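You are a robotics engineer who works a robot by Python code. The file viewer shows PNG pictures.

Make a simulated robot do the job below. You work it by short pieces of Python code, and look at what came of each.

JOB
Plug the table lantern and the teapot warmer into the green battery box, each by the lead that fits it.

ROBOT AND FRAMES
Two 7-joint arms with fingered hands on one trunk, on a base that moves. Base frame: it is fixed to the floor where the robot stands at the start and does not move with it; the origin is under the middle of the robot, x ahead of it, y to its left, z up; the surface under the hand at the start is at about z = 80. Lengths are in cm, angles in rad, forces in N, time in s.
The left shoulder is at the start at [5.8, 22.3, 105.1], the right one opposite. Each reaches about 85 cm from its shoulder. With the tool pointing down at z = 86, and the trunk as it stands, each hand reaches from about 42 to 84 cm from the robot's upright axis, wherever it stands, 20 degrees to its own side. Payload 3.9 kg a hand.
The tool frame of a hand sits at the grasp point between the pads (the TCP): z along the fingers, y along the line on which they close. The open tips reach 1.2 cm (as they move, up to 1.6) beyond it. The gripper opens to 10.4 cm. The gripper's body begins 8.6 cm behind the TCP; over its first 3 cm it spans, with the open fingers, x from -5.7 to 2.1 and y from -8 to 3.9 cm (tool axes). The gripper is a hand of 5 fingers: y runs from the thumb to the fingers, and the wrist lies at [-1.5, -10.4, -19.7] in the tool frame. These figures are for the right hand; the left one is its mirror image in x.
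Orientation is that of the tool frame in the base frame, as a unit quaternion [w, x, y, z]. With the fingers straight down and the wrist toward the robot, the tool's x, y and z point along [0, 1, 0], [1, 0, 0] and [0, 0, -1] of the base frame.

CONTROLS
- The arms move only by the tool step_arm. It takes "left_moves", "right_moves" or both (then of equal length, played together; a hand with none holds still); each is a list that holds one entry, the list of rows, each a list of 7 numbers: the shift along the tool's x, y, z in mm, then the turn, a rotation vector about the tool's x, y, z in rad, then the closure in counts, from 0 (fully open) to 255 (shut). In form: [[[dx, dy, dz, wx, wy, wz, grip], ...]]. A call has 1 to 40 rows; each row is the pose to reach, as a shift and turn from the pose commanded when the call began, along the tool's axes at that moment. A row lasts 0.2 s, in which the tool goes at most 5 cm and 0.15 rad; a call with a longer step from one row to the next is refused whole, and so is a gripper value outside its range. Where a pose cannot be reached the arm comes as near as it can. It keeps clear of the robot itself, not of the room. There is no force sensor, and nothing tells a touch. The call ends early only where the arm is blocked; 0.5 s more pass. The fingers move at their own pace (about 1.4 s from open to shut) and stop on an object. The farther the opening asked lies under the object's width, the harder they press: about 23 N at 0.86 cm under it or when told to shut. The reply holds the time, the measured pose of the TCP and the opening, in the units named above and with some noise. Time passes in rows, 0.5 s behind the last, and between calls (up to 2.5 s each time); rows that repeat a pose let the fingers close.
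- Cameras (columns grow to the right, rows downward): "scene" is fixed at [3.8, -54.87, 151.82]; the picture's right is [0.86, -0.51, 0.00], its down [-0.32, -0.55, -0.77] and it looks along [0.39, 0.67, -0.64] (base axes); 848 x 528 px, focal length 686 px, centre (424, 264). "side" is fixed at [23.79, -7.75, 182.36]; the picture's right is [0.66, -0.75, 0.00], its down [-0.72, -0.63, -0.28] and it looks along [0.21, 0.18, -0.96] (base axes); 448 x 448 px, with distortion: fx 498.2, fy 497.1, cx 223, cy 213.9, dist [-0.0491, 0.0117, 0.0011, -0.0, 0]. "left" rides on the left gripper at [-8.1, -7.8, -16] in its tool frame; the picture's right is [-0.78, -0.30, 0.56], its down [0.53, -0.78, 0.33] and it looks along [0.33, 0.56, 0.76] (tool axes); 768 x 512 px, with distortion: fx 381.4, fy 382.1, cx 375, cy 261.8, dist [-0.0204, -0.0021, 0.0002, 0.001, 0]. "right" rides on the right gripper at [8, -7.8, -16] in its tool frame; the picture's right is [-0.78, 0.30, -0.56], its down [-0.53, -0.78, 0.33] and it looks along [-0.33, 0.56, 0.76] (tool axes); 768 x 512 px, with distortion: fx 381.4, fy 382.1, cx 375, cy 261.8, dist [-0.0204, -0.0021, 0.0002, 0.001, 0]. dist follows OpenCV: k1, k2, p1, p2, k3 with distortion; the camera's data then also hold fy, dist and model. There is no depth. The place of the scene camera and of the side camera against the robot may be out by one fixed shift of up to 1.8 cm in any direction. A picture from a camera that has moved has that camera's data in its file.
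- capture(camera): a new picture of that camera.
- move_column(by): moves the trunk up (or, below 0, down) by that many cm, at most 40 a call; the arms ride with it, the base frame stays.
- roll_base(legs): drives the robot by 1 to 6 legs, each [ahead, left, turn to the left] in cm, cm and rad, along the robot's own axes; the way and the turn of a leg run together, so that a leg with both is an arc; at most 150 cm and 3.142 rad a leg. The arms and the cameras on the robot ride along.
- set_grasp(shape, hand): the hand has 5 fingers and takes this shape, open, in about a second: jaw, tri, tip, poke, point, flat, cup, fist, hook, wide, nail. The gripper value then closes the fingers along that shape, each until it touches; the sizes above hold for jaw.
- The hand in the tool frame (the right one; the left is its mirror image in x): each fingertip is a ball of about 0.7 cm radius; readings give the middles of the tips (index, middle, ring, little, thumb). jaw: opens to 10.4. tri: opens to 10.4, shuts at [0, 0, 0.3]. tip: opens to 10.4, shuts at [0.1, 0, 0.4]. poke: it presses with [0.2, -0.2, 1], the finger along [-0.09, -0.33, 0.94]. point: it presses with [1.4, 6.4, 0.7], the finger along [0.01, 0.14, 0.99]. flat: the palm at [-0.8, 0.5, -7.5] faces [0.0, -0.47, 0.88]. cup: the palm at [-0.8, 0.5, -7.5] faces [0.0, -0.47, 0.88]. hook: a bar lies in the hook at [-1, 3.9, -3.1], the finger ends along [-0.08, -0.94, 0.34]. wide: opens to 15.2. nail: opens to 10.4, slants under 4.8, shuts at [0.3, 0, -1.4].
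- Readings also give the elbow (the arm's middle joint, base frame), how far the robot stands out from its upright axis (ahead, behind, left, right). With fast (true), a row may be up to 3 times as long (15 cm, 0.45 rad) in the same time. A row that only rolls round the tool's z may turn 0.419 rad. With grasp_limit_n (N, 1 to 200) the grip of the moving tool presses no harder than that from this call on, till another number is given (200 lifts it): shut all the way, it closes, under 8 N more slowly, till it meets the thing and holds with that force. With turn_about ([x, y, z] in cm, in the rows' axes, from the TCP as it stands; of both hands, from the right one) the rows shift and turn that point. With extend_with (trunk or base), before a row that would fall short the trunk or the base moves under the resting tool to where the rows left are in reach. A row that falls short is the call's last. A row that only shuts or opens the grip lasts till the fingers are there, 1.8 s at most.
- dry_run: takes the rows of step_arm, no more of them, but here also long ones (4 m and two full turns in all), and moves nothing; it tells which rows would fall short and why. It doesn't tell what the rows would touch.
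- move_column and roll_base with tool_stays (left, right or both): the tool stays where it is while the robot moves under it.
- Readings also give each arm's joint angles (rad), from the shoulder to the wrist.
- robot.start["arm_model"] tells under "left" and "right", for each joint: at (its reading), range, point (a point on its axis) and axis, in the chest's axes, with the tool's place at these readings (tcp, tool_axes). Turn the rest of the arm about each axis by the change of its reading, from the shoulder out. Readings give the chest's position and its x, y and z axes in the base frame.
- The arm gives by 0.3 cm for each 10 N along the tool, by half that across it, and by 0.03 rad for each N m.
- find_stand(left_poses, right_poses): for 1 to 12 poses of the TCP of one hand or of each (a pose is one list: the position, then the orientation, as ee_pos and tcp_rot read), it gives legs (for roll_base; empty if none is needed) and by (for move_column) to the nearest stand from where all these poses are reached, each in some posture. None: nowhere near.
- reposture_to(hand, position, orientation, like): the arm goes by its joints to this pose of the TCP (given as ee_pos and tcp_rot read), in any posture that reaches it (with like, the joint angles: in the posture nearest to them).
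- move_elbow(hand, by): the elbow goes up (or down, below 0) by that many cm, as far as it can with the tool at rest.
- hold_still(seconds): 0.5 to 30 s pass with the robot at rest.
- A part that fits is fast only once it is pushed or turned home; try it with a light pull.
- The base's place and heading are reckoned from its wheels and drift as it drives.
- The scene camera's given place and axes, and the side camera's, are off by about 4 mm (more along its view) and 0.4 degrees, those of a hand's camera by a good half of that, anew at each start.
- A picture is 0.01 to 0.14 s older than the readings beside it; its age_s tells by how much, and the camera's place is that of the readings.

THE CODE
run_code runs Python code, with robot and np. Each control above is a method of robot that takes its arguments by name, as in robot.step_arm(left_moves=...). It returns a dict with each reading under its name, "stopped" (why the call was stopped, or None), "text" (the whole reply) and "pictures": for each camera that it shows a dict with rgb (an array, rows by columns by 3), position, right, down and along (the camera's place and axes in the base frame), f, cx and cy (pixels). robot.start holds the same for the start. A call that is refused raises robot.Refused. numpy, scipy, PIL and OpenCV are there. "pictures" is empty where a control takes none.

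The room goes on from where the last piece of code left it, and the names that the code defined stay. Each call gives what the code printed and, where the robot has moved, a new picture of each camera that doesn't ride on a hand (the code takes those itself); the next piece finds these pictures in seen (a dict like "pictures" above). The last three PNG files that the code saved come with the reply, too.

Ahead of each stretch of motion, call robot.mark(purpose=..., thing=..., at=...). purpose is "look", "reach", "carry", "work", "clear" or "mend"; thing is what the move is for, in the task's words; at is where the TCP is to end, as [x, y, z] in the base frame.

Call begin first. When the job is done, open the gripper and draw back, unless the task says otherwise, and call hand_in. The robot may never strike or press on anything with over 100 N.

Request:
begin()

```text
The code runs in /workdir/runs/start0.
clock: 0.0
left_ee_pos: [42.52, 42.69, 107.76]
left_tcp_rot: [0.0, 0.707, 0.707, -0.001]
left_opening: 10.37
left_shape: jaw
left_fingertips: [[-0.6, 5.84, 0.23], [1.14, 5.87, 0.42], [2.76, 5.97, 0.04], [4.29, 5.68, -1.89], [-0.03, -5.9, 0.23]]
left_joint angles: [1.344, 1.178, -0.19, 1.868, 1.33, -2.012, 0.386]
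left_elbow: [18.62, 52.31, 101.9]
right_ee_pos: [43.56, -1.09, 110.13]
right_tcp_rot: [0.0, 0.707, 0.707, -0.001]
right_opening: 10.36
right_shape: jaw
right_fingertips: [[0.56, 5.87, 0.25], [-1.07, 5.88, 0.39], [-2.84, 5.94, 0.02], [-4.26, 5.69, -1.91], [-0.01, -5.89, 0.22]]
right_joint angles: [2.103, 0.298, -1.127, 1.822, -1.759, 1.976, -1.717]
right_elbow: [35.65, -29.98, 117.45]
trunk travel left (down, up): [-17.5, 21.6]
robot x, y, heading: [-0.0, 0.02, -0.003]
stands out: [51.3, 42.4, 60.0, 36.8]
chest position: [1.92, 0.32, 105.73]
chest axes: [[0.9858, -0.0003, -0.168], [0.0, 1.0, -0.0018], [0.168, 0.0018, 0.9858]]
at 0 s; pictures: scene, side
```

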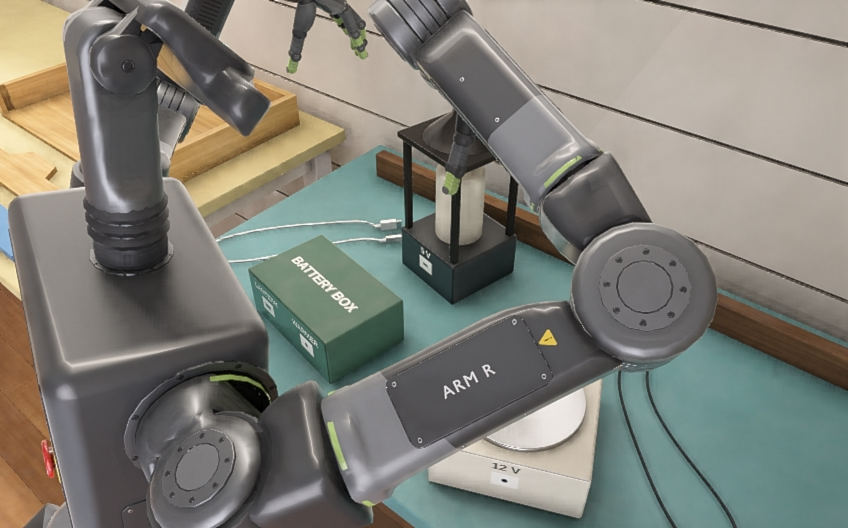

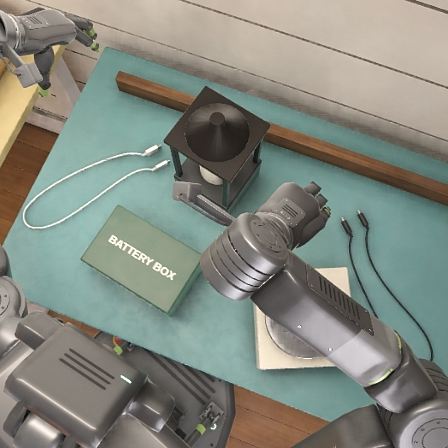

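```python
import numpy as np, cv2
from PIL import Image
print(robot.start.keys())
for k,v in robot.start.items():
    if k not in('pictures','text'): print(k, v)
P=robot.start['pictures']
for c,p in P.items():
    print(c,{k:v for k,v in p.items() if k!='rgb'})
L=robot.capture(camera='left'); R=robot.capture(camera='right')
print(L.keys())
for c,r in (('left',L),('right',R)):
    p=r['pictures'][c]
    print(c,{k:v for k,v in p.items() if k!='rgb'})
    Image.fromarray(p['rgb']).resize((1536,1024),Image.LANCZOS).save(c+'0.png')
Image.fromarray(P['side']['rgb']).resize((1344,1344),Image.LANCZOS).save('side0.png')
```

```text
dict_keys(['stopped', 'text', 'clock', 'left_ee_pos', 'left_tcp_rot', 'left_opening', 'left_shape', 'left_fingertips', 'left_joint angles', 'left_elbow', 'right_ee_pos', 'right_tcp_rot', 'right_opening', 'right_shape', 'right_fingertips', 'right_joint angles', 'right_elbow', 'trunk travel left (down, up)', 'robot x, y, heading', 'stands out', 'chest position', 'chest axes', 'pictures', 'arm_model'])
stopped None
clock 0.0
left_ee_pos [42.52, 42.69, 107.76]
left_tcp_rot [0.0, 0.707, 0.707, -0.001]
left_opening 10.37
left_shape jaw
left_fingertips [[-0.6, 5.84, 0.23], [1.14, 5.87, 0.42], [2.76, 5.97, 0.04], [4.29, 5.68, -1.89], [-0.03, -5.9, 0.23]]
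left_joint angles [1.344, 1.178, -0.19, 1.868, 1.33, -2.012, 0.386]
left_elbow [18.62, 52.31, 101.9]
right_ee_pos [43.56, -1.09, 110.13]
right_tcp_rot [0.0, 0.707, 0.707, -0.001]
right_opening 10.36
right_shape jaw
right_fingertips [[0.56, 5.87, 0.25], [-1.07, 5.88, 0.39], [-2.84, 5.94, 0.02], [-4.26, 5.69, -1.91], [-0.01, -5.89, 0.22]]
right_joint angles [2.103, 0.298, -1.127, 1.822, -1.759, 1.976, -1.717]
right_elbow [35.65, -29.98, 117.45]
trunk travel left (down, up) [-17.5, 21.6]
robot x, y, heading [-0.0, 0.02, -0.003]
stands out [51.3, 42.4, 60.0, 36.8]
chest position [1.92, 0.32, 105.73]
chest axes [[0.9858, -0.0003, -0.168], [0.0, 1.0, -0.0018], [0.168, 0.0018, 0.9858]]
arm_model {'left': {'at': [1.34408, 1.1774, -0.19094, 1.8682, 1.32994, -2.01236, 0.38537], 'range': [[-1.15192, 2.96706], [-0.40143, 2.56563], [-2.56563, 2.56563], [0.03491, 2.51327], [-2.86234, 2.86234], [-2.00713, 2.00713], [-3.00197, 3.00197]], 'point': [[3.83, 15.17, 0.07], [3.82, 22.12, 0.08], [7.49, 31.2, -0.74], [16.83, 52.24, -0.83], [20.33, 50.65, 8.27], [25.75, 43.62, 26.82], [29.75, 43.64, 23.05]], 'axis': [[0.0003, -1.0, -0.0018], [0.2233, -0.0016, 0.9747], [-0.3733, -0.9239, 0.084], [0.8417, -0.3754, -0.3882], [-0.2636, 0.3417, -0.9021], [-0.2569, -0.9262, -0.2758], [-0.7279, -0.0022, 0.6856]], 'slides': [False, False, False, False, False, False, False], 'tcp': [39.37, 42.18, 9.14], 'tool_axes': [[-0.0009, 1.0, 0.0023], [0.9857, 0.0005, 0.1687], [0.1687, 0.0024, -0.9857]]}, 'right': {'at': [2.1026, 0.29863, -1.12748, 1.82265, -1.75964, 1.97484, -1.71653], 'range': [[-1.15192, 2.96706], [-0.40143, 2.56563], [-2.56563, 2.56563], [0.03491, 2.51327], [-2.86234, 2.86234], [-2.00713, 2.00713], [-3.00197, 3.00197]], 'point': [[3.84, -15.54, 0.02], [3.84, -22.49, 0.0], [11.93, -25.39, 4.77],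 [30.82, -30.43, 16.92], [30.54, -21.77, 21.68], [26.53, -3.09, 29.27], [30.53, -3.08, 25.5]], 'axis': [[0.0003, -1.0, -0.0018], [0.5084, 0.0017, -0.8611], [0.8231, -0.2948, 0.4854], [-0.5678, -0.4114, 0.7129], [-0.1949, 0.9087, 0.3691], [-0.6789, 0.1466, -0.7194], [0.7275, 0.0021, -0.6861]], 'slides': [False, False, False, False, False, False, False], 'tcp': [40.14, -1.54, 11.59], 'tool_axes': [[-0.0006, 1.0, 0.0024], [0.9858, 0.0002, 0.1681], [0.1681, 0.0025, -0.9858]]}}
scene {'position': array([  3.8 , -54.87, 151.82]), 'right': array([ 0.8631, -0.505 ,  0.    ]), 'down': array([-0.3213, -0.5492, -0.7714]), 'along': array([ 0.3896,  0.6658, -0.6363]), 'f': 686.3, 'cx': 424.0, 'cy': 264.0, 'age_s': 0.036}
right {'position': array([ 35.83,   6.95, 126.2 ]), 'right': array([ 0.2987, -0.7751,  0.5568]), 'down': array([-0.776 , -0.5369, -0.331 ]), 'along': array([ 0.5555, -0.3332, -0.7618]), 'f': 381.4, 'cx': 375.0, 'cy': 261.8, 'fy': 382.1, 'dist': array([-0.0204, -0.0021,  0.0002,  0.001 ,  0.    ]), 'model': 'radial', 'age_s': 0.047}
left {'position': array([ 34.66,  34.6 , 123.81]), 'right': array([-0.2971, -0.7761, -0.5562]), 'down': array([-0.7761,  0.5356, -0.3329]), 'along': array([ 0.5563,  0.3327, -0.7615]), 'f': 381.4, 'cx': 375.0, 'cy': 261.8, 'fy': 382.1, 'dist': array([-0.0204, -0.0021,  0.0002,  0.001 ,  0.    ]), 'model': 'radial', 'age_s': 0.03}
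side {'position': array([ 23.79,  -7.75, 182.36]), 'right': array([ 0.659 , -0.7522,  0.    ]), 'down': array([-0.7229, -0.6334, -0.276 ]), 'along': array([ 0.2076,  0.1819, -0.9611]), 'f': 498.2, 'cx': 223.0, 'cy': 213.9, 'fy': 497.1, 'dist': array([-0.0491,  0.0117,  0.0011, -0.    ,  0.    ]), 'model': 'radial', 'age_s': 0.049}
dict_keys(['stopped', 'text', 'taken', 'pictures'])
left {'position': array([ 34.66,  34.6 , 123.81]), 'right': array([-0.2971, -0.7761, -0.5562]), 'down': array([-0.7761,  0.5356, -0.3329]), 'along': array([ 0.5563,  0.3327, -0.7615]), 'f': 381.4, 'cx': 375.0, 'cy': 261.8, 'fy': 382.1, 'dist': array([-0.0204, -0.0021,  0.0002,  0.001 ,  0.    ]), 'model': 'radial', 'age_s': 0.03}
right {'position': array([ 35.83,   6.95, 126.2 ]), 'right': array([ 0.2987, -0.7751,  0.5568]), 'down': array([-0.776 , -0.5369, -0.331 ]), 'along': array([ 0.5555, -0.3332, -0.7618]), 'f': 381.4, 'cx': 375.0, 'cy': 261.8, 'fy': 382.1, 'dist': array([-0.0204, -0.0021,  0.0002,  0.001 ,  0.    ]), 'model': 'radial', 'age_s': 0.047}
at 0 s; pictures: left0.png, right0.png, side0.png
```

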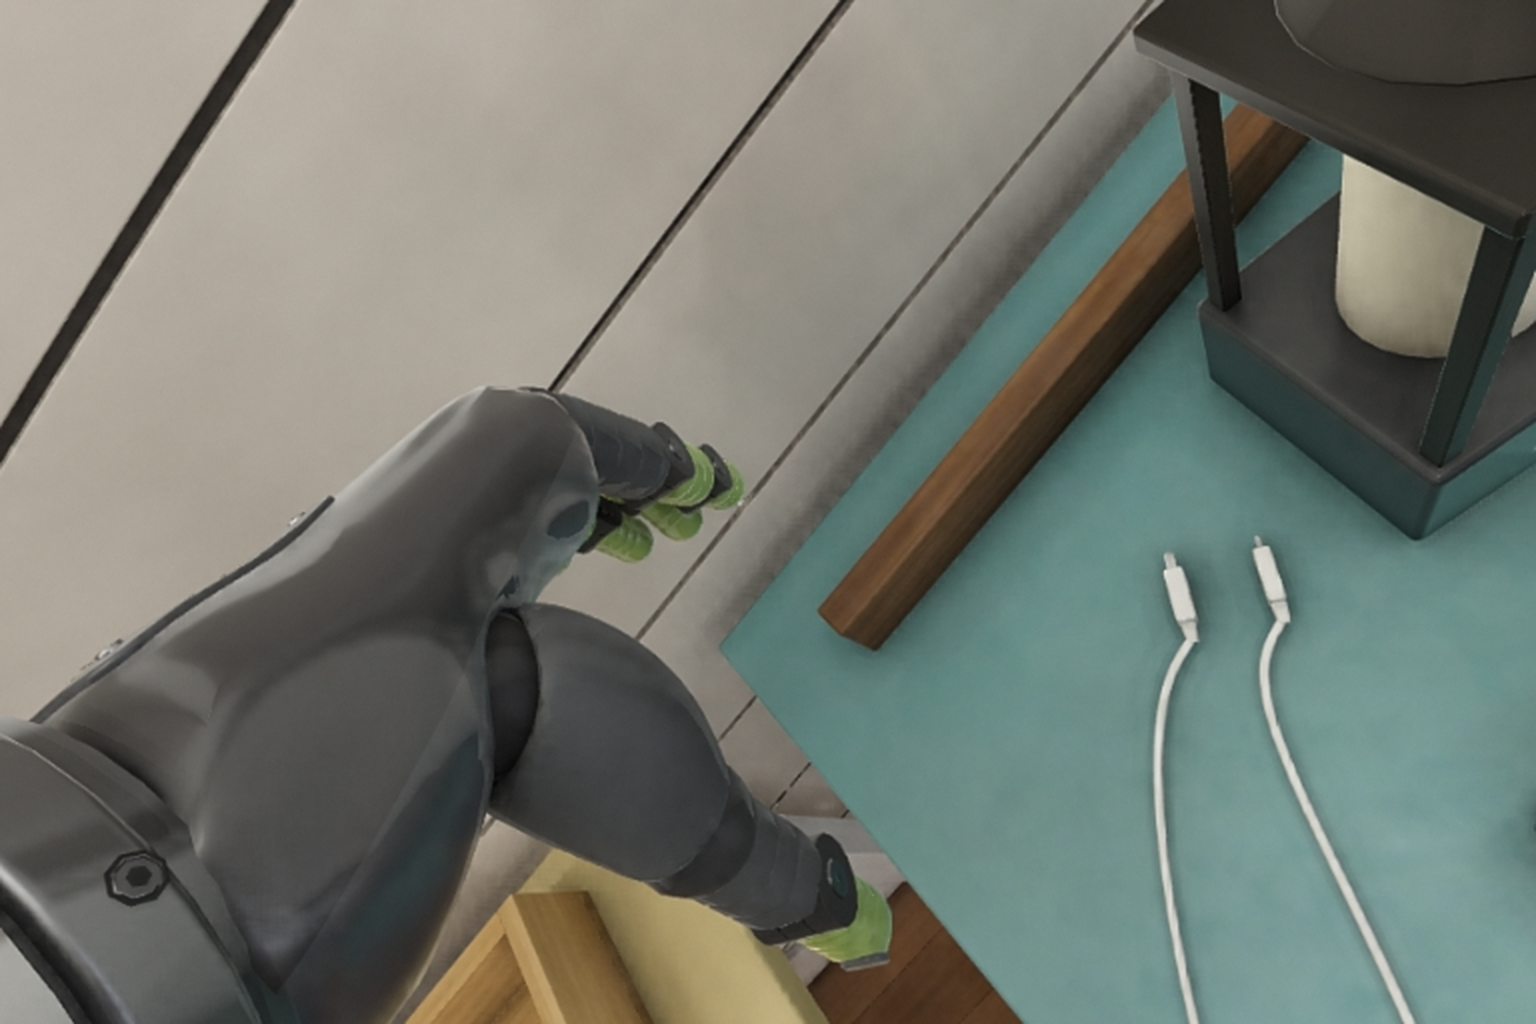

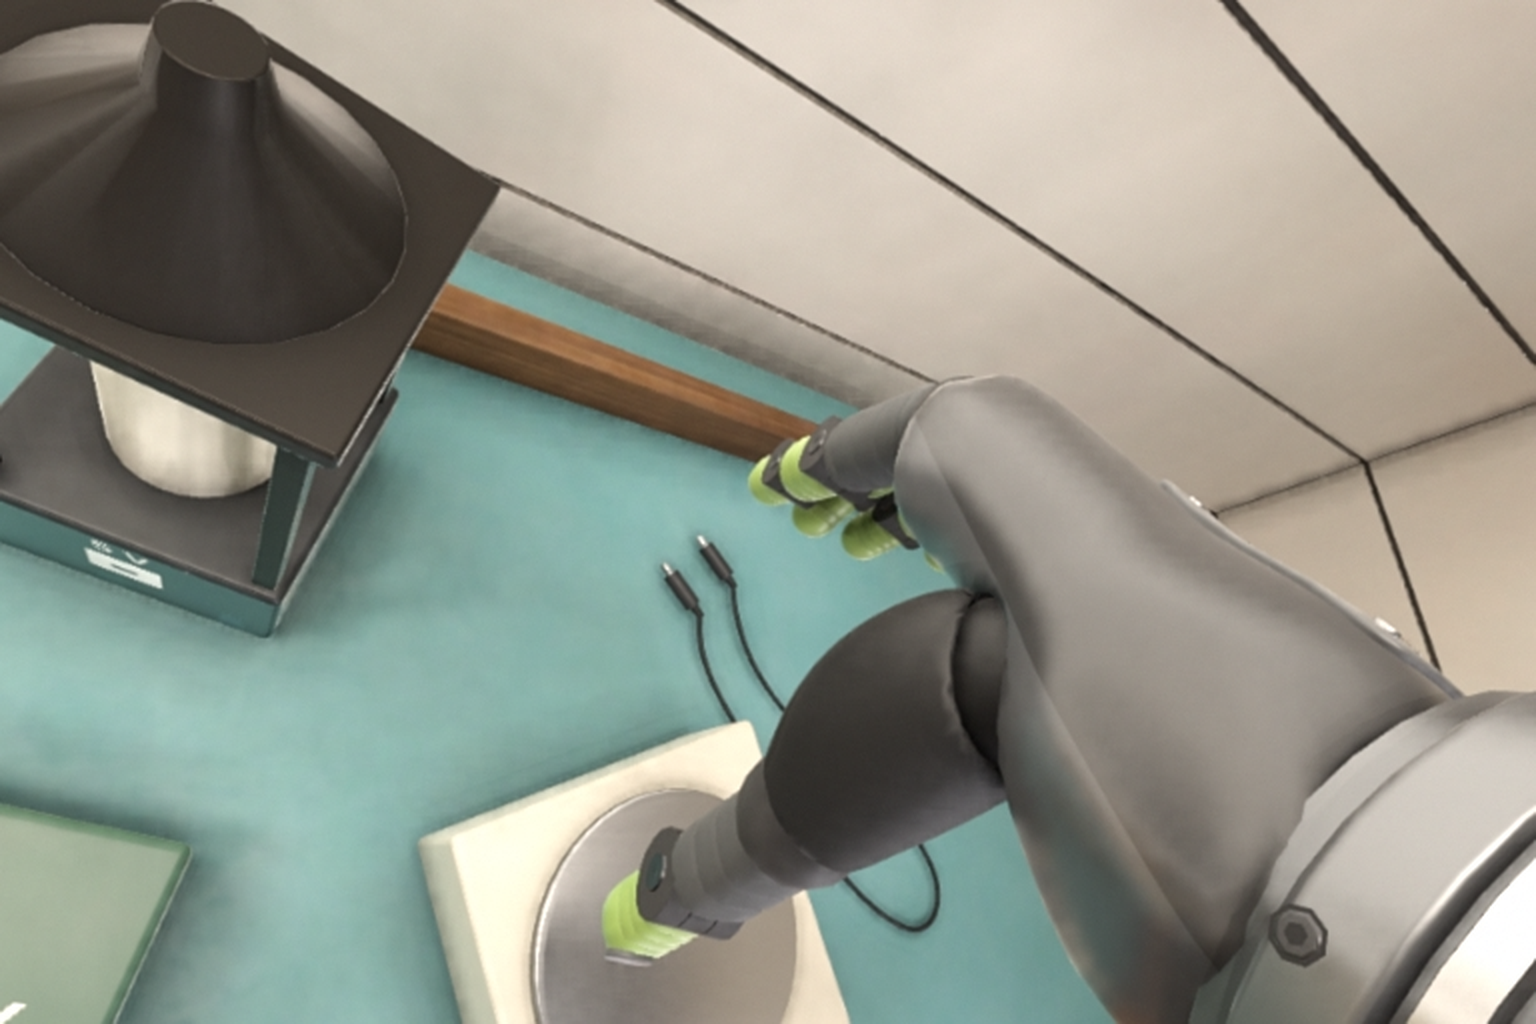

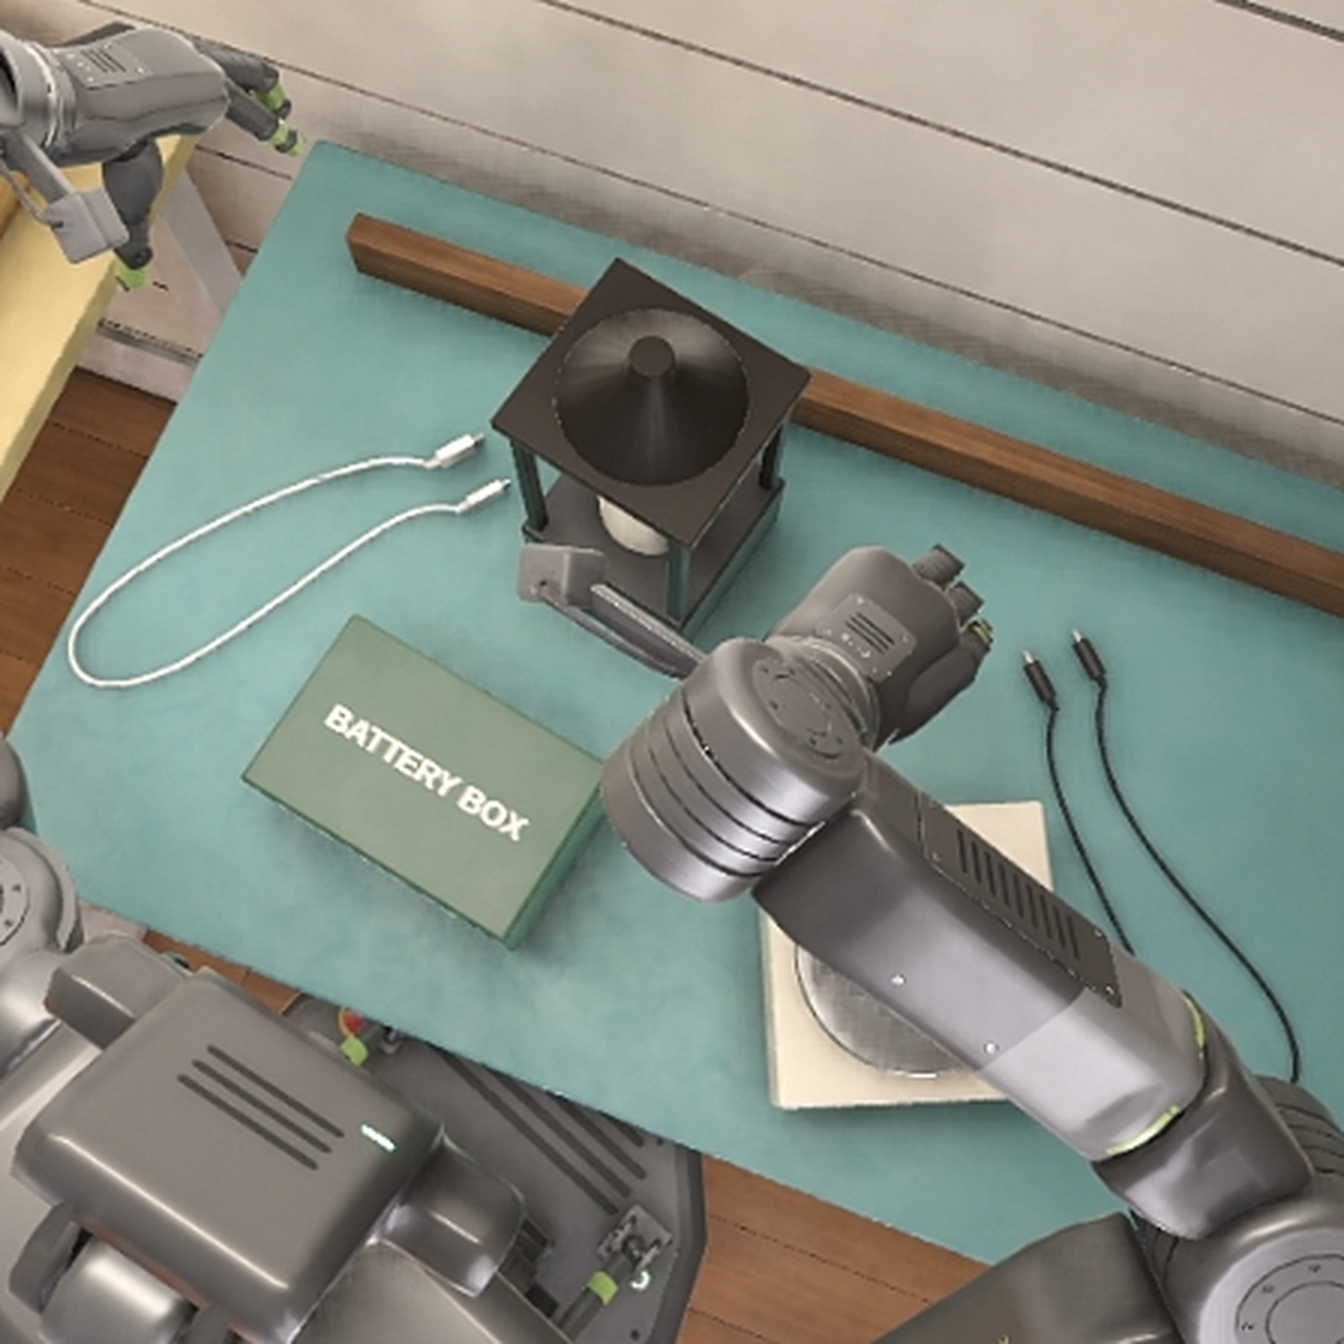

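```python
from scipy.spatial.transform import Rotation as Rot
from PIL import ImageDraw
S0=dict(P); 
def crop(p,x0,y0,x1,y1,s,name=None,grid=0):
    im=Image.fromarray(p['rgb'][y0:y1,x0:x1]).resize(((x1-x0)*s,(y1-y0)*s),Image.BICUBIC)
    if grid:
        d=ImageDraw.Draw(im)
        for x in range((x0//grid+1)*grid,x1,grid):
            d.line([((x-x0+.5)*s,0),((x-x0+.5)*s,8)],fill=(255,0,0)); d.text(((x-x0+.5)*s+2,8),str(x),fill=(255,0,0))
        for y in range((y0//grid+1)*grid,y1,grid):
            d.line([(0,(y-y0+.5)*s),(8,(y-y0+.5)*s)],fill=(255,0,0)); d.text((10,(y-y0+.5)*s-5),str(y),fill=(255,0,0))
    if name: im.save(name)
    return im
def Kd(p):
    return np.array([[p['f'],0,p['cx']],[0,p.get('fy',p['f']),p['cy']],[0,0,1.]]), np.array(p.get('dist',np.zeros(5)),float)
def ray(p,u,v):
    K,d=Kd(p)
    x,y=cv2.undistortPoints(np.array([[[u,v]]],float),K,d)[0,0]
    r=x*p['right']+y*p['down']+p['along']; return np.array(p['position'],float), r/np.linalg.norm(r)
def onz(p,u,v,z):
    o,r=ray(p,u,v); return o+r*(z-o[2])/r[2]
def proj(p,X):
    X=np.atleast_2d(np.array(X,float))-p['position']
    c=np.stack([X@p['right'],X@p['down'],X@p['along']],1)
    K,d=Kd(p)
    return cv2.projectPoints(c,np.zeros(3),np.zeros(3),K,d)[0][:,0]
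def tri(*obs):
    A=np.zeros((3,3));b=np.zeros(3);rs=[]
    for p,u,v in obs:
        o,r=ray(p,u,v);M=np.eye(3)-np.outer(r,r);A+=M;b+=M@o;rs.append((o,M))
    X=np.linalg.solve(A,b)
    return X,[round(float(np.linalg.norm(M@(X-o))),2) for o,M in rs]
np.set_printoptions(precision=2,suppress=True)
S0['left']=L['pictures']['left'];S0['right']=R['pictures']['right']
crop(S0['scene'],230,190,530,400,5,'a.png',20)
crop(S0['scene'],410,370,710,528,5,'b.png',20)
a=crop(S0['left'],570,255,670,335,8,None,10);b=crop(S0['right'],310,255,410,335,8,None,10)
im=Image.new('RGB',(1600,640));im.paste(a,(0,0));im.paste(b,(800,0));im.save('c.png')
```

```text
at 0 s; pictures: a.png, b.png, c.png
```

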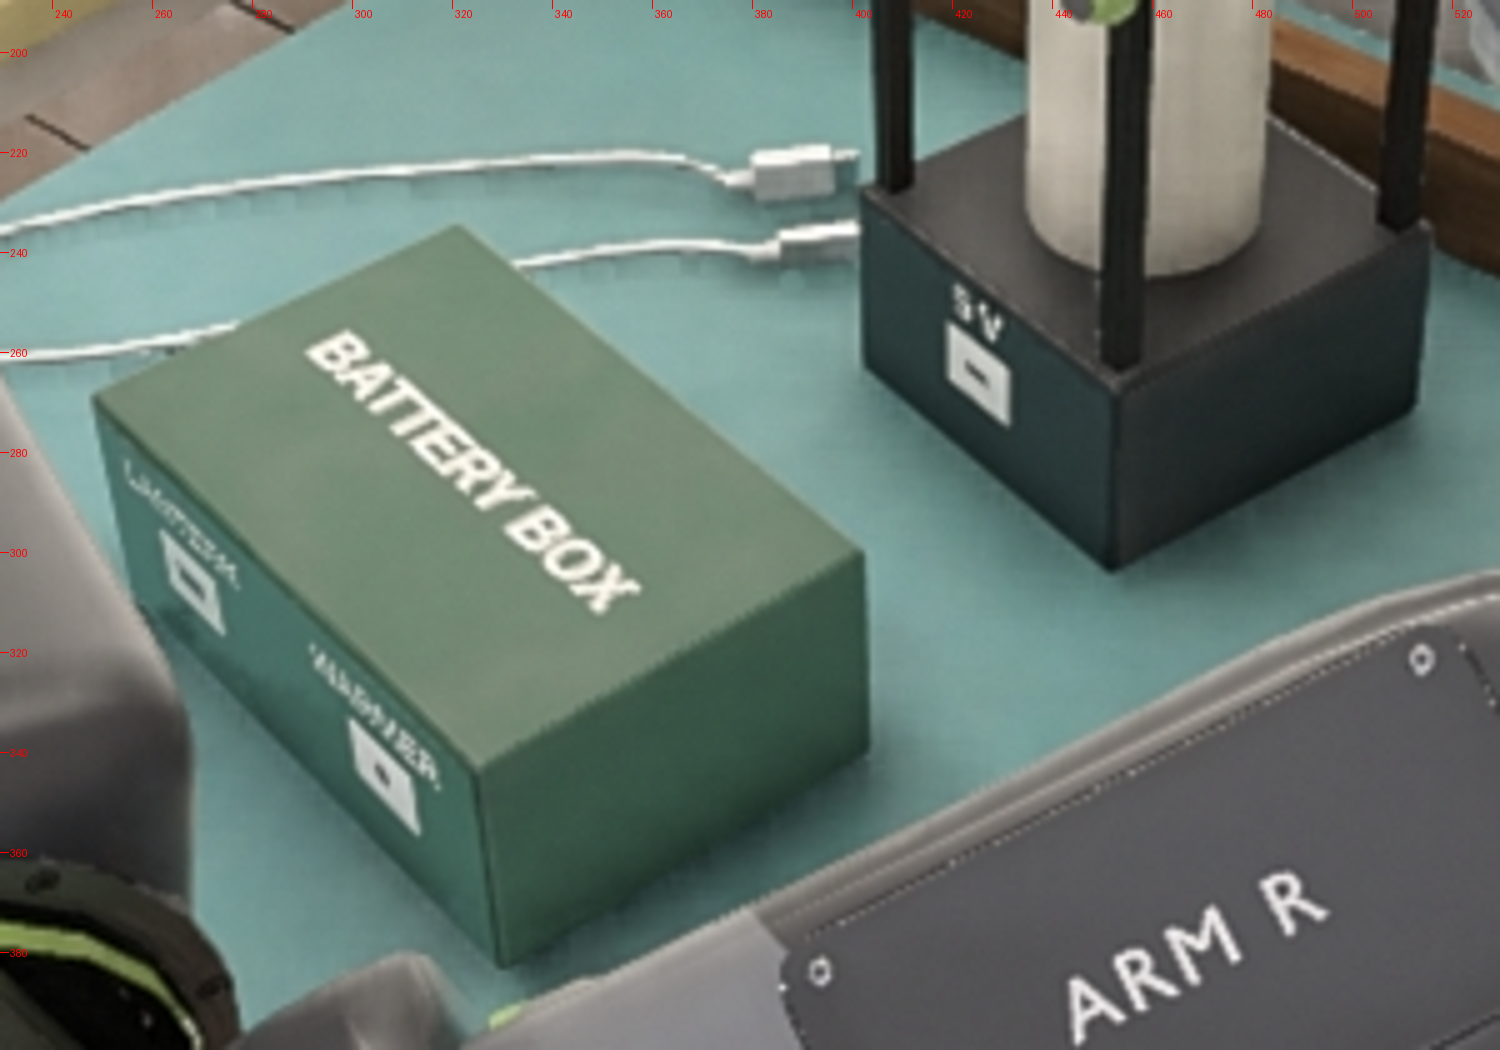

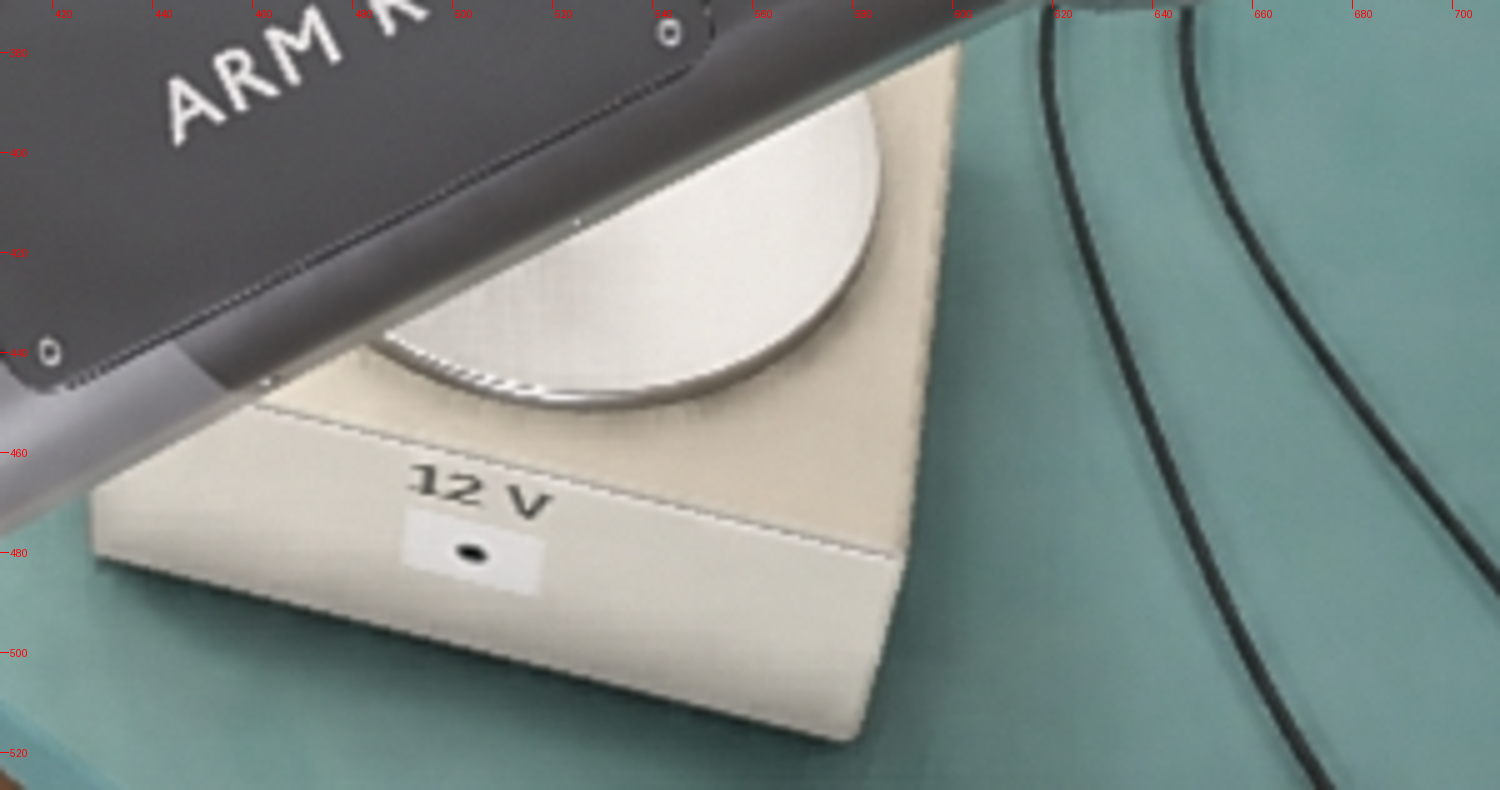

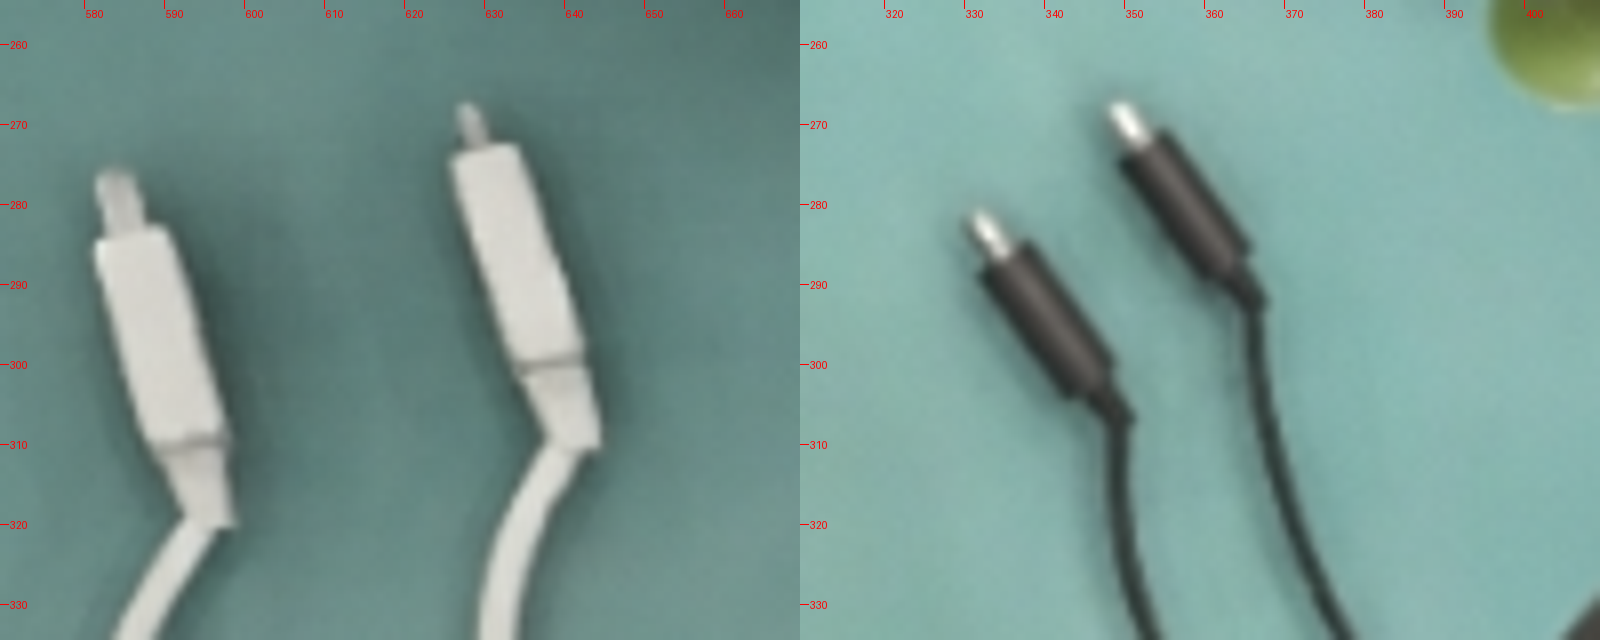

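```python
sc,sd,lc,rc=S0['scene'],S0['side'],S0['left'],S0['right']
def A(x,y): return (230+x/5-.5,190+y/5-.5)
def Bb(x,y): return (410+x/5-.5,370+y/5-.5)
def D(x,y): return (x/3-.5,y/3-.5)
def H(x,y): return (x/2-.5,y/2-.5)
print('box top corners')
print(tri((sc,*A(93,398)),(sd,*D(243,777))))
print(tri((sc,*A(458,224)),(sd,*D(355,615))))
print(tri((sc,*A(862,551)),(rc,*H(192,846))))
print(tri((sc,*A(478,768)),(sd,*D(505,940))))
print('lantern base')
print(tri((sc,*A(1112,572)),(rc,*H(268,637))))
print(tri((sc,*A(1118,388)),(rc,*H(274,598))))
print(tri((sc,*A(866,368)),(lc,*H(1417,540))))
print(tri((sc,*A(862,190)),(lc,*H(1438,483))))
print(tri((sc,*A(977,373)),(rc,*H(124,569))))
print('lantern top')
print(tri((sd,*D(651,355)),(rc,*H(212,42))))
print(tri((sd,*D(680,543)),(rc,*H(330,460))))
print(tri((sd,*D(492,423)),(lc,*H(1527,215))))
print('white A tip, body front, body back')
print(tri((sc,*A(858,157)),(lc,583.5,276),(sd,*D(483,437))))
print(tri((sc,*A(752,170)),(lc,593,310),(sd,*D(437,460))))
print('white C')
print(tri((lc,628,267.5),(sd,*D(510,483))))
print(tri((sc,*A(780,243)),(lc,638,300),(sd,*D(468,502))))
print('black')
print(tri((rc,331.5,281),(sd,*D(1026,651))),tri((rc,345.5,302),(sd,*D(1049,698))))
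print(tri((rc,349,267),(sd,*D(1075,631))),tri((rc,363,288),(sd,*D(1097,678))))
print('warmer')
print(tri((rc,*H(750,722)),(sd,*D(1043,801))))
for z in (80,):
    print('table',onz(sd,*D(320,141),z),onz(lc,*H(720,648),z),onz(sd,*D(90,900),z),onz(sd,*D(1010,1262),z),onz(sd,*D(0,745),z), onz(sd,*D(1340,480),z))
    print('warm bottom',onz(sc,*Bb(95,556),z),onz(sc,*Bb(855,742),z))
    print('box bottom',onz(sc,*A(503,967),z),onz(sc,*A(868,748),z))
    print('cables',[onz(sd,*D(*q),z) for q in [(70,650),(110,685),(1295,1070)]],onz(rc,*H(915,930),z))
print(tri((sd,*D(320,141)),(lc,*H(720,648)),(sc,380,145)))
```

```text
box top corners
(array([19.89, 24.85, 87.39]), [0.64, 0.64])
(array([32.48, 27.04, 87.51]), [0.62, 0.62])
(array([36.17,  7.23, 87.72]), [0.37, 0.37])
(array([23.42,  4.97, 87.82]), [0.57, 0.57])
lantern base
(array([46.18, 10.05, 79.87]), [0.51, 0.51])
(array([46.32, 10.33, 86.95]), [0.53, 0.53])
(array([44.65, 22.48, 79.77]), [0.31, 0.31])
(array([44.65, 22.51, 87.01]), [0.36, 0.36])
(array([45.1 , 16.4 , 83.79]), [0.49, 0.49])
lantern top
(array([ 51.4 ,  17.72, 108.55]), [0.1, 0.1])
(array([ 44.81,   9.91, 105.89]), [0.18, 0.18])
(array([ 43.82,  23.26, 104.35]), [0.04, 0.04])
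white A tip, body front, body back
(array([49.06, 31.78, 81.1 ]), [0.68, 0.09, 0.73])
(array([45.52, 33.  , 81.12]), [0.68, 0.13, 0.78])
white C
(array([47.18, 28.02, 81.85]), [0.23, 0.23])
(array([44.58, 29.15, 80.81]), [0.67, 0.12, 0.69])
black
(array([62.04, -7.83, 80.43]), [0.02, 0.02]) (array([ 60.5 , -11.15,  80.14]), [0.05, 0.05])
(array([65.68, -9.52, 80.28]), [0.1, 0.1]) (array([ 63.86, -12.8 ,  80.44]), [0.09, 0.09])
warmer
(array([ 52.24, -14.82,  86.99]), [0.02, 0.02])
table [58.89 60.14 80.  ] [59.14 59.52 80.  ] [ 5.95 29.44 80.  ] [ 29.12 -32.07  80.  ] [ 9.11 42.29 80.  ] [ 88.25 -17.47  80.  ]
warm bottom [ 27.78 -14.95  80.  ] [ 40.23 -27.79  80.  ]
box bottom [23.93  4.81 80.  ] [36.5   7.02 80.  ]
cables [array([17.15, 43.7 , 80.  ]), array([17.29, 39.6 , 80.  ]), array([ 51.04, -39.14,  80.  ])] [ 47.45 -37.5   80.  ]
(array([59.71, 60.25, 79.09]), [0.69, 0.18, 0.6])
at 0 s; pictures: none, as the robot has not moved
```

```python
for z in (15,25,35):
    print(z,[onz(sd,*D(*q),z) for q in [(690,1150),(706,1245),(680,1340),(300,995)]])
print('yellow', tri((sd,*D(197,137)),(lc,*H(555,850)),(sc,345,130)))
for z in (70,75,80): print(z,[onz(sd,*D(*q),z) for q in [(197,137),(0,490)]],[onz(sc,*q,z) for q in [(345,130),(205,205),(0,245),(20,300)]])
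a=crop(sc,365,210,410,250,16,None,5);b=crop(sd,138,138,178,178,16,None,5)
im=Image.new('RGB',(1360,640));im.paste(a,(0,0));im.paste(b,(720,0));im.save('a.png')
a=crop(sc,250,280,325,365,9,None,5);b=crop(rc,30,255,105,310,10,None,5)
im=Image.new('RGB',(1430,765));im.paste(a,(0,0));im.paste(b,(680,0));im.save('b.png')
crop(sc,260,0,400,90,10,'c.png',10)
```

```text
15 [array([ 18.95, -14.76,  15.  ]), array([ 12.83, -22.31,  15.  ]), array([  4.02, -26.38,  15.  ]), array([ 2.93, 27.99, 15.  ])]
25 [array([ 19.24, -14.34,  25.  ]), array([ 13.49, -21.44,  25.  ]), array([  5.2 , -25.27,  25.  ]), array([ 4.18, 25.86, 25.  ])]
35 [array([ 19.53, -13.92,  35.  ]), array([ 14.14, -20.57,  35.  ]), array([  6.38, -24.16,  35.  ]), array([ 5.43, 23.72, 35.  ])]
yellow (array([52.82, 69.61, 81.84]), [2.46, 5.76, 3.94])
70 [array([55.54, 75.31, 70.  ]), array([21.87, 63.2 , 70.  ])] [array([63.26, 85.15, 70.  ]), array([24.16, 70.61, 70.  ]), array([-14.13,  77.25,  70.  ]), array([-12.56,  58.08,  70.  ])]
75 [array([54.13, 71.61, 75.  ]), array([21.96, 60.04, 75.  ])] [array([59.63, 76.59, 75.  ]), array([22.91, 62.95, 75.  ]), array([-13.03,  69.18,  75.  ]), array([-11.56,  51.18,  75.  ])]
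80 [array([52.71, 67.92, 80.  ]), array([22.04, 56.89, 80.  ])] [array([56.  , 68.04, 80.  ]), array([21.67, 55.28, 80.  ]), array([-11.94,  61.1 ,  80.  ]), array([-10.56,  44.28,  80.  ])]
at 0 s; pictures: a.png, b.png, c.png
```

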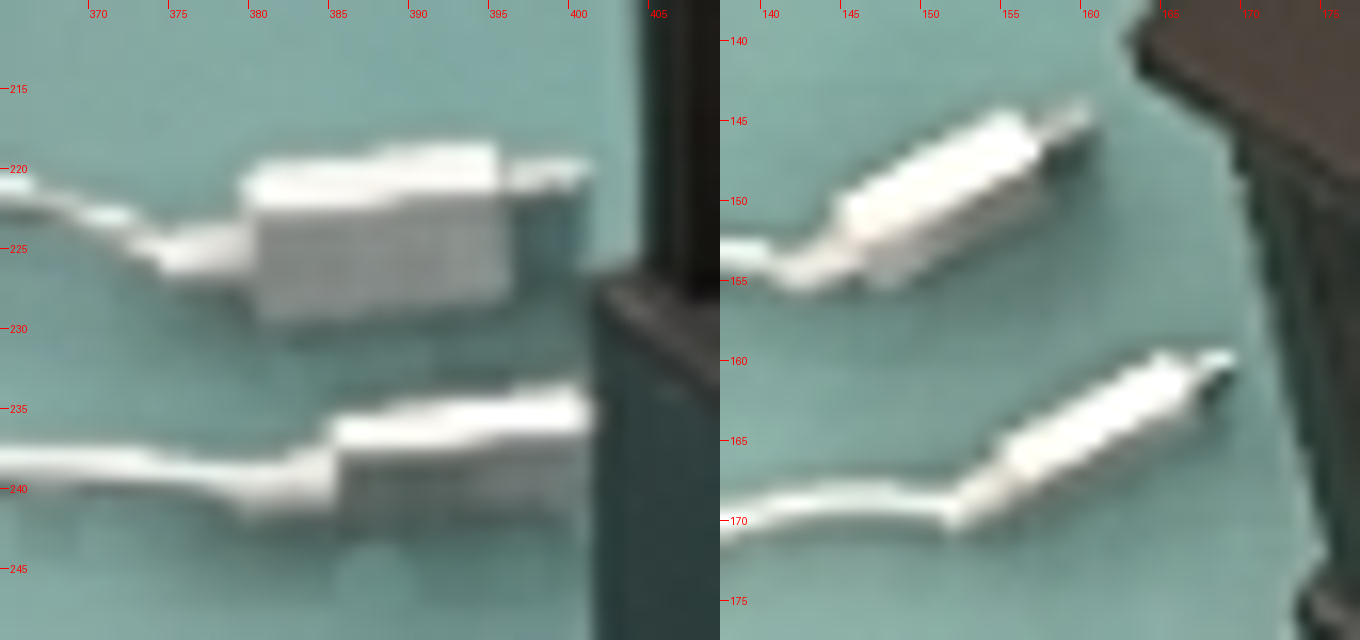

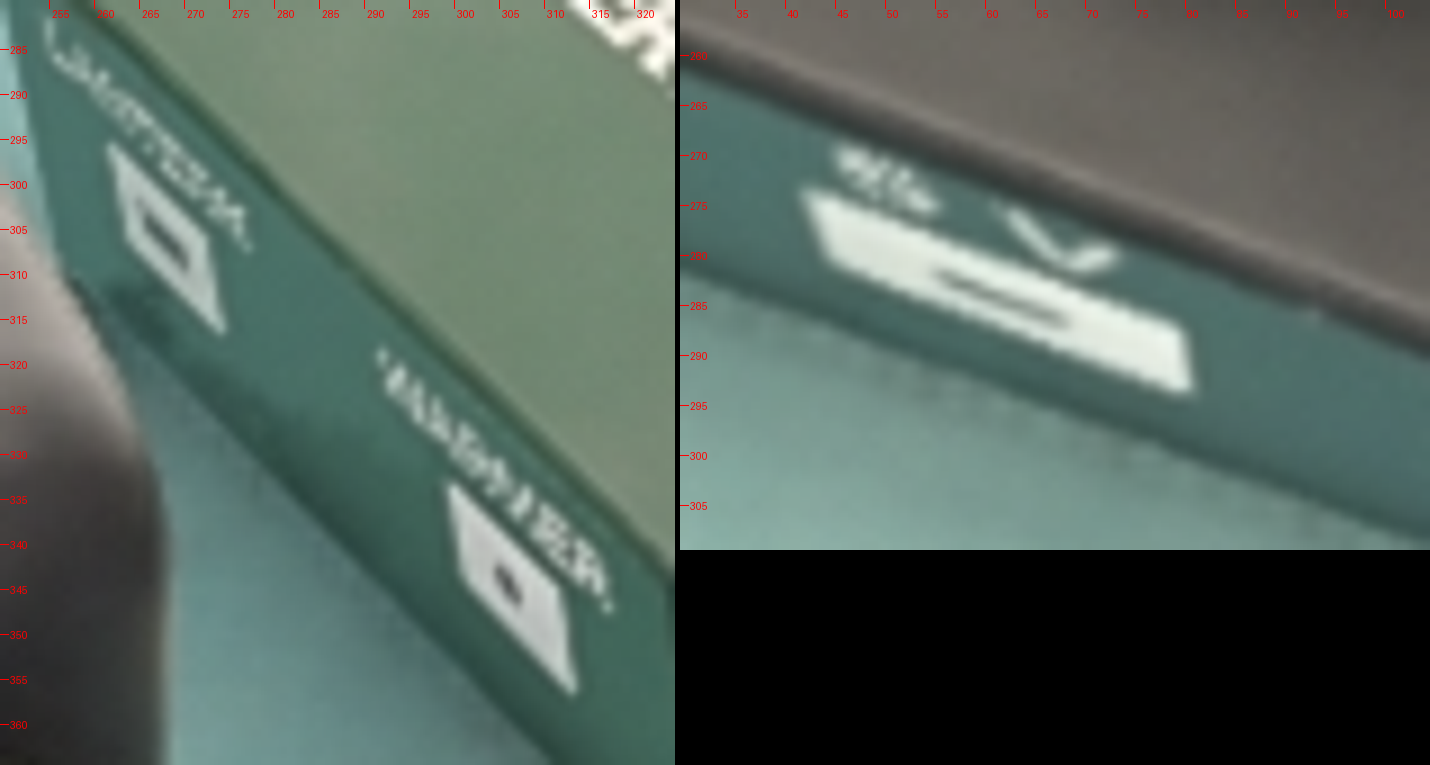

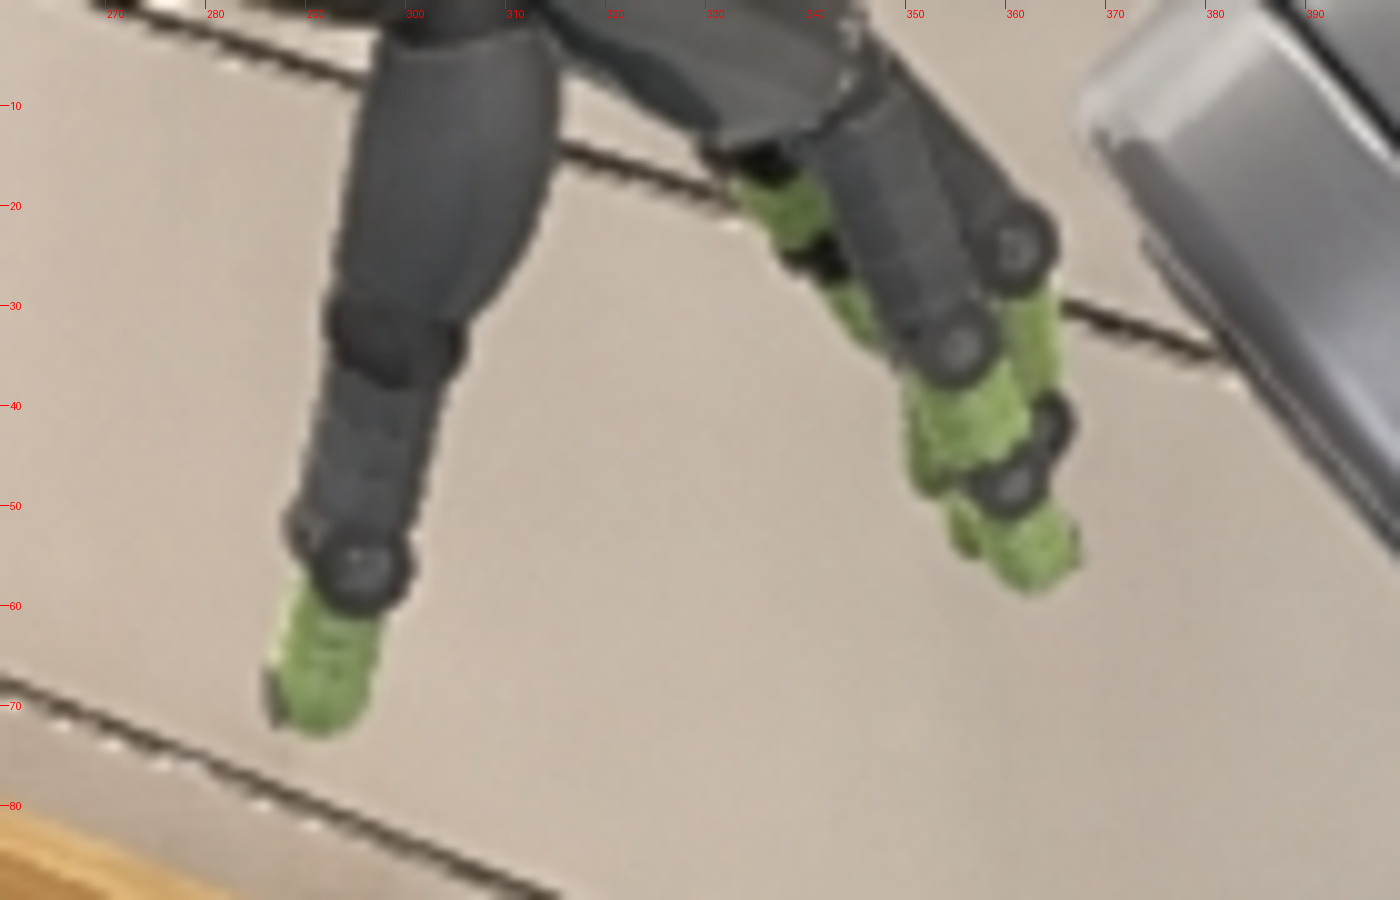

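```python
from scipy.optimize import least_squares
AM=robot.start['arm_model']
def unit(v): v=np.array(v,float); return v/np.linalg.norm(v)
def rv(v): return Rot.from_rotvec(v).as_matrix()
def Rz(a): return rv([0,0,a])
def q2R(q): return Rot.from_quat([q[1],q[2],q[3],q[0]]).as_matrix()
def R2q(R): x,y,z,w=Rot.from_matrix(R).as_quat(); return [float(w),float(x),float(y),float(z)]
def rod(a,t):
    K=np.array([[0,-a[2],a[1]],[a[2],0,-a[0]],[-a[1],a[0],0]]); return np.eye(3)+np.sin(t)*K+(1-np.cos(t))*K@K
MM={h:dict(at=np.array(m['at']),rng=np.array(m['range']),pt=np.array(m['point']),ax=np.array([unit(a) for a in m['axis']]),tcp=np.array(m['tcp']),R=Rot.from_matrix(np.array(m['tool_axes']).T).as_matrix()) for h,m in AM.items()}
def fk(h,q):
    m=MM[h];R=np.eye(3);t=np.zeros(3);pts=[];axs=[]
    for i in range(7):
        pts.append(R@m['pt'][i]+t);axs.append(R@m['ax'][i])
        Ri=rod(m['ax'][i],q[i]-m['at'][i]); t=t+R@(m['pt'][i]-Ri@m['pt'][i]);R=R@Ri
    return R@m['tcp']+t,R@m['R'],np.array(pts),np.array(axs)
def chest(bx,by,hd,up=0,pitch=0.168):
    return np.array([bx,by,105.73+up])+Rz(hd)@np.array([1.92,0.3,0]), Rz(hd)@rv([0,pitch,0])
def ik(h,p,R,ch,q0,it=60):
    c,C=ch;p=C.T@(p-c);R=C.T@R;q=np.array(q0,float);rng=MM[h]['rng']
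    for k in range(it):
        P_,R_,pts,axs=fk(h,q)
        e=np.r_[(p-P_)/30,Rot.from_matrix(R@R_.T).as_rotvec()]
        if np.abs(e).max()<1e-4: break
        J=np.r_[np.cross(axs,P_-pts).T/30,axs.T]
        free=np.ones(7,bool)
        for _ in range(3):
            Jf=J*free; dq=Jf.T@np.linalg.solve(Jf@Jf.T+1e-3*np.eye(6),e)
            bad=((q<=rng[:,0]+1e-6)&(dq<0))|((q>=rng[:,1]-1e-6)&(dq>0))
            if not bad.any(): break
            free&=~bad
        dq*=min(1,0.4/max(np.abs(dq).max(),1e-9)); q=np.clip(q+dq,rng[:,0],rng[:,1])
    return q,np.abs(e).max(),(C@pts.T).T+c
rg=np.random.default_rng(0)
def allik(h,p,R,ch,n=25):
    rng=MM[h]['rng'];out=[]
    for k in range(n):
        q,e,pts=ik(h,np.array(p,float),R,ch,rg.uniform(rng[:,0]*.8,rng[:,1]*.8),40)
        if e<1e-3: out.append((min((q-rng[:,0]).min(),(rng[:,1]-q).min()),q,pts))
    return sorted(out,key=lambda a:-a[0])
dg=np.radians
def pose_I(h,phi,rho,hand='right'):
    d=np.array([np.cos(dg(h)),np.sin(dg(h)),0]);z=np.array([0,0,-1.])
    s=1 if hand=='right' else -1
    z2=z*np.cos(dg(phi))+d*np.sin(dg(phi));x2=s*(d*np.cos(dg(phi))-z*np.sin(dg(phi)))
    R=np.stack([x2,np.cross(z2,x2),z2],1)
    return rod(d,s*dg(rho))@R
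T={'pickC':([45.3,28.9,81],pose_I(-20,15,-3)),'insC':([43.3,16.2,83.7],pose_I(7,15,87)),'pickA':([46.3,32.7,81],pose_I(-20,15,-3)),'insA':([18.8,19.6,83.7],pose_I(10,15,87))}
for st in [(0,0,0,0),(0,0,0,15),(-3,6,20,0),(-3,6,20,15),(-5,6,40,0),(-5,6,40,15),(-12,4,35,10)]:
    ch=chest(st[0],st[1],dg(st[2]),st[3]);print('stand',st)
    for k,(p,R) in T.items():
        o=allik('right',p,R,ch,14)
        print('  ',k,len(o),*[(round(a[0],2),a[1],a[2][3]) for a in o[:1]], o[0][2][5] if o else '')
```

```text
stand (0, 0, 0, 0)
   pickC 0 
   insC 9 (np.float64(0.61), array([ 1.11,  0.33, -1.2 ,  1.9 , -2.07,  1.  , -0.06]), array([ 31.77, -30.88,  87.14])) [39.   -2.55 95.11]
   pickA 0 
   insA 10 (np.float64(0.12), array([ 0.79,  0.08, -1.48,  2.4 , -2.74,  1.41,  0.42]), array([ 25.  , -22.89,  78.56])) [15.48  0.65 95.11]
stand (0, 0, 0, 15)
   pickC 0 
   insC 11 (np.float64(0.73), array([ 0.96,  0.33, -1.41,  1.64, -2.11,  0.65, -0.27]), array([ 28.6 , -30.85,  98.24])) [39.   -2.55 95.11]
   pickA 0 
   insA 7 (np.float64(0.41), array([ 0.8 ,  0.25, -1.81,  2.09,  0.13, -0.89, -2.59]), array([ 24.45, -28.27,  93.86])) [15.49  0.65 95.11]
stand (-3, 6, 20, 0)
   pickC 0 
   insC 12 (np.float64(0.32), array([ 0.83,  0.9 , -0.86,  2.19, -2.  ,  0.93, -0.06]), array([ 31.79, -31.34,  88.97])) [39.   -2.55 95.11]
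   pickA 0 
   insA 0 
stand (-3, 6, 20, 15)
   pickC 0 
   insC 10 (np.float64(0.6), array([ 0.56,  0.79, -0.91,  1.91, -2.1 ,  0.67, -0.35]), array([ 27.2 , -30.29,  98.25])) [39.   -2.55 95.11]
   pickA 0 
   insA 11 (np.float64(0.19), array([ 0.58,  0.7 , -1.61,  2.32, -0.11, -0.86, -2.48]), array([ 26.56, -27.55,  95.88])) [15.49  0.65 95.11]
stand (-5, 6, 40, 0)
   pickC 4 (np.float64(0.02), array([ 1.85,  0.08, -2.06,  0.97, -1.22,  1.99,  0.36]), array([ 39.16,  13.11, 107.86])) [43.04 41.86 99.09]
   insC 13 (np.float64(0.15), array([ 0.87,  1.57, -1.12,  2.36, -2.09,  0.42,  0.25]), array([ 36.06, -31.28, 104.29])) [39.   -2.55 95.11]
   pickA 1 (np.float64(0.0), array([ 1.83, -0.14, -2.29,  0.6 ,  2.08, -1.99, -3.  ]), array([ 34.45,  17.98, 106.86])) [44.04 45.66 99.09]
   insA 0 
stand (-5, 6, 40, 15)
   pickC 7 (np.float64(0.11), array([ 1.48, -0.02, -1.92,  0.64,  1.58, -1.89, -2.89]), array([ 36.  ,  14.88, 110.98])) [43.04 41.86 99.09]
   insC 10 (np.float64(0.45), array([ 0.02,  1.15, -0.51,  2.06, -2.22,  0.38, -0.1 ]), array([ 32.41, -30.13, 105.79])) [39.   -2.55 95.11]
   pickA 0 
   insA 11 (np.float64(0.1), array([-0.61,  0.26, -0.35,  2.41,  0.31, -0.8 ,  2.62]), array([  2.44, -26.69,  96.08])) [15.49  0.65 95.1 ]
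stand (-12, 4, 35, 10)
   pickC 0 
   insC 12 (np.float64(0.61), array([ 0.23,  0.34,  0.14,  1.9 , -2.17,  1.36, -0.78]), array([ 15.01, -17.7 ,  84.46])) [39.   -2.55 95.11]
   pickA 0 
   insA 12 (np.float64(0.06), array([-0.23,  0.34, -0.34,  2.45, -2.68,  1.13, -0.38]), array([  2.75, -25.18,  85.67])) [15.49  0.65 95.11]
at 0 s; pictures: none, as the robot has not moved
```

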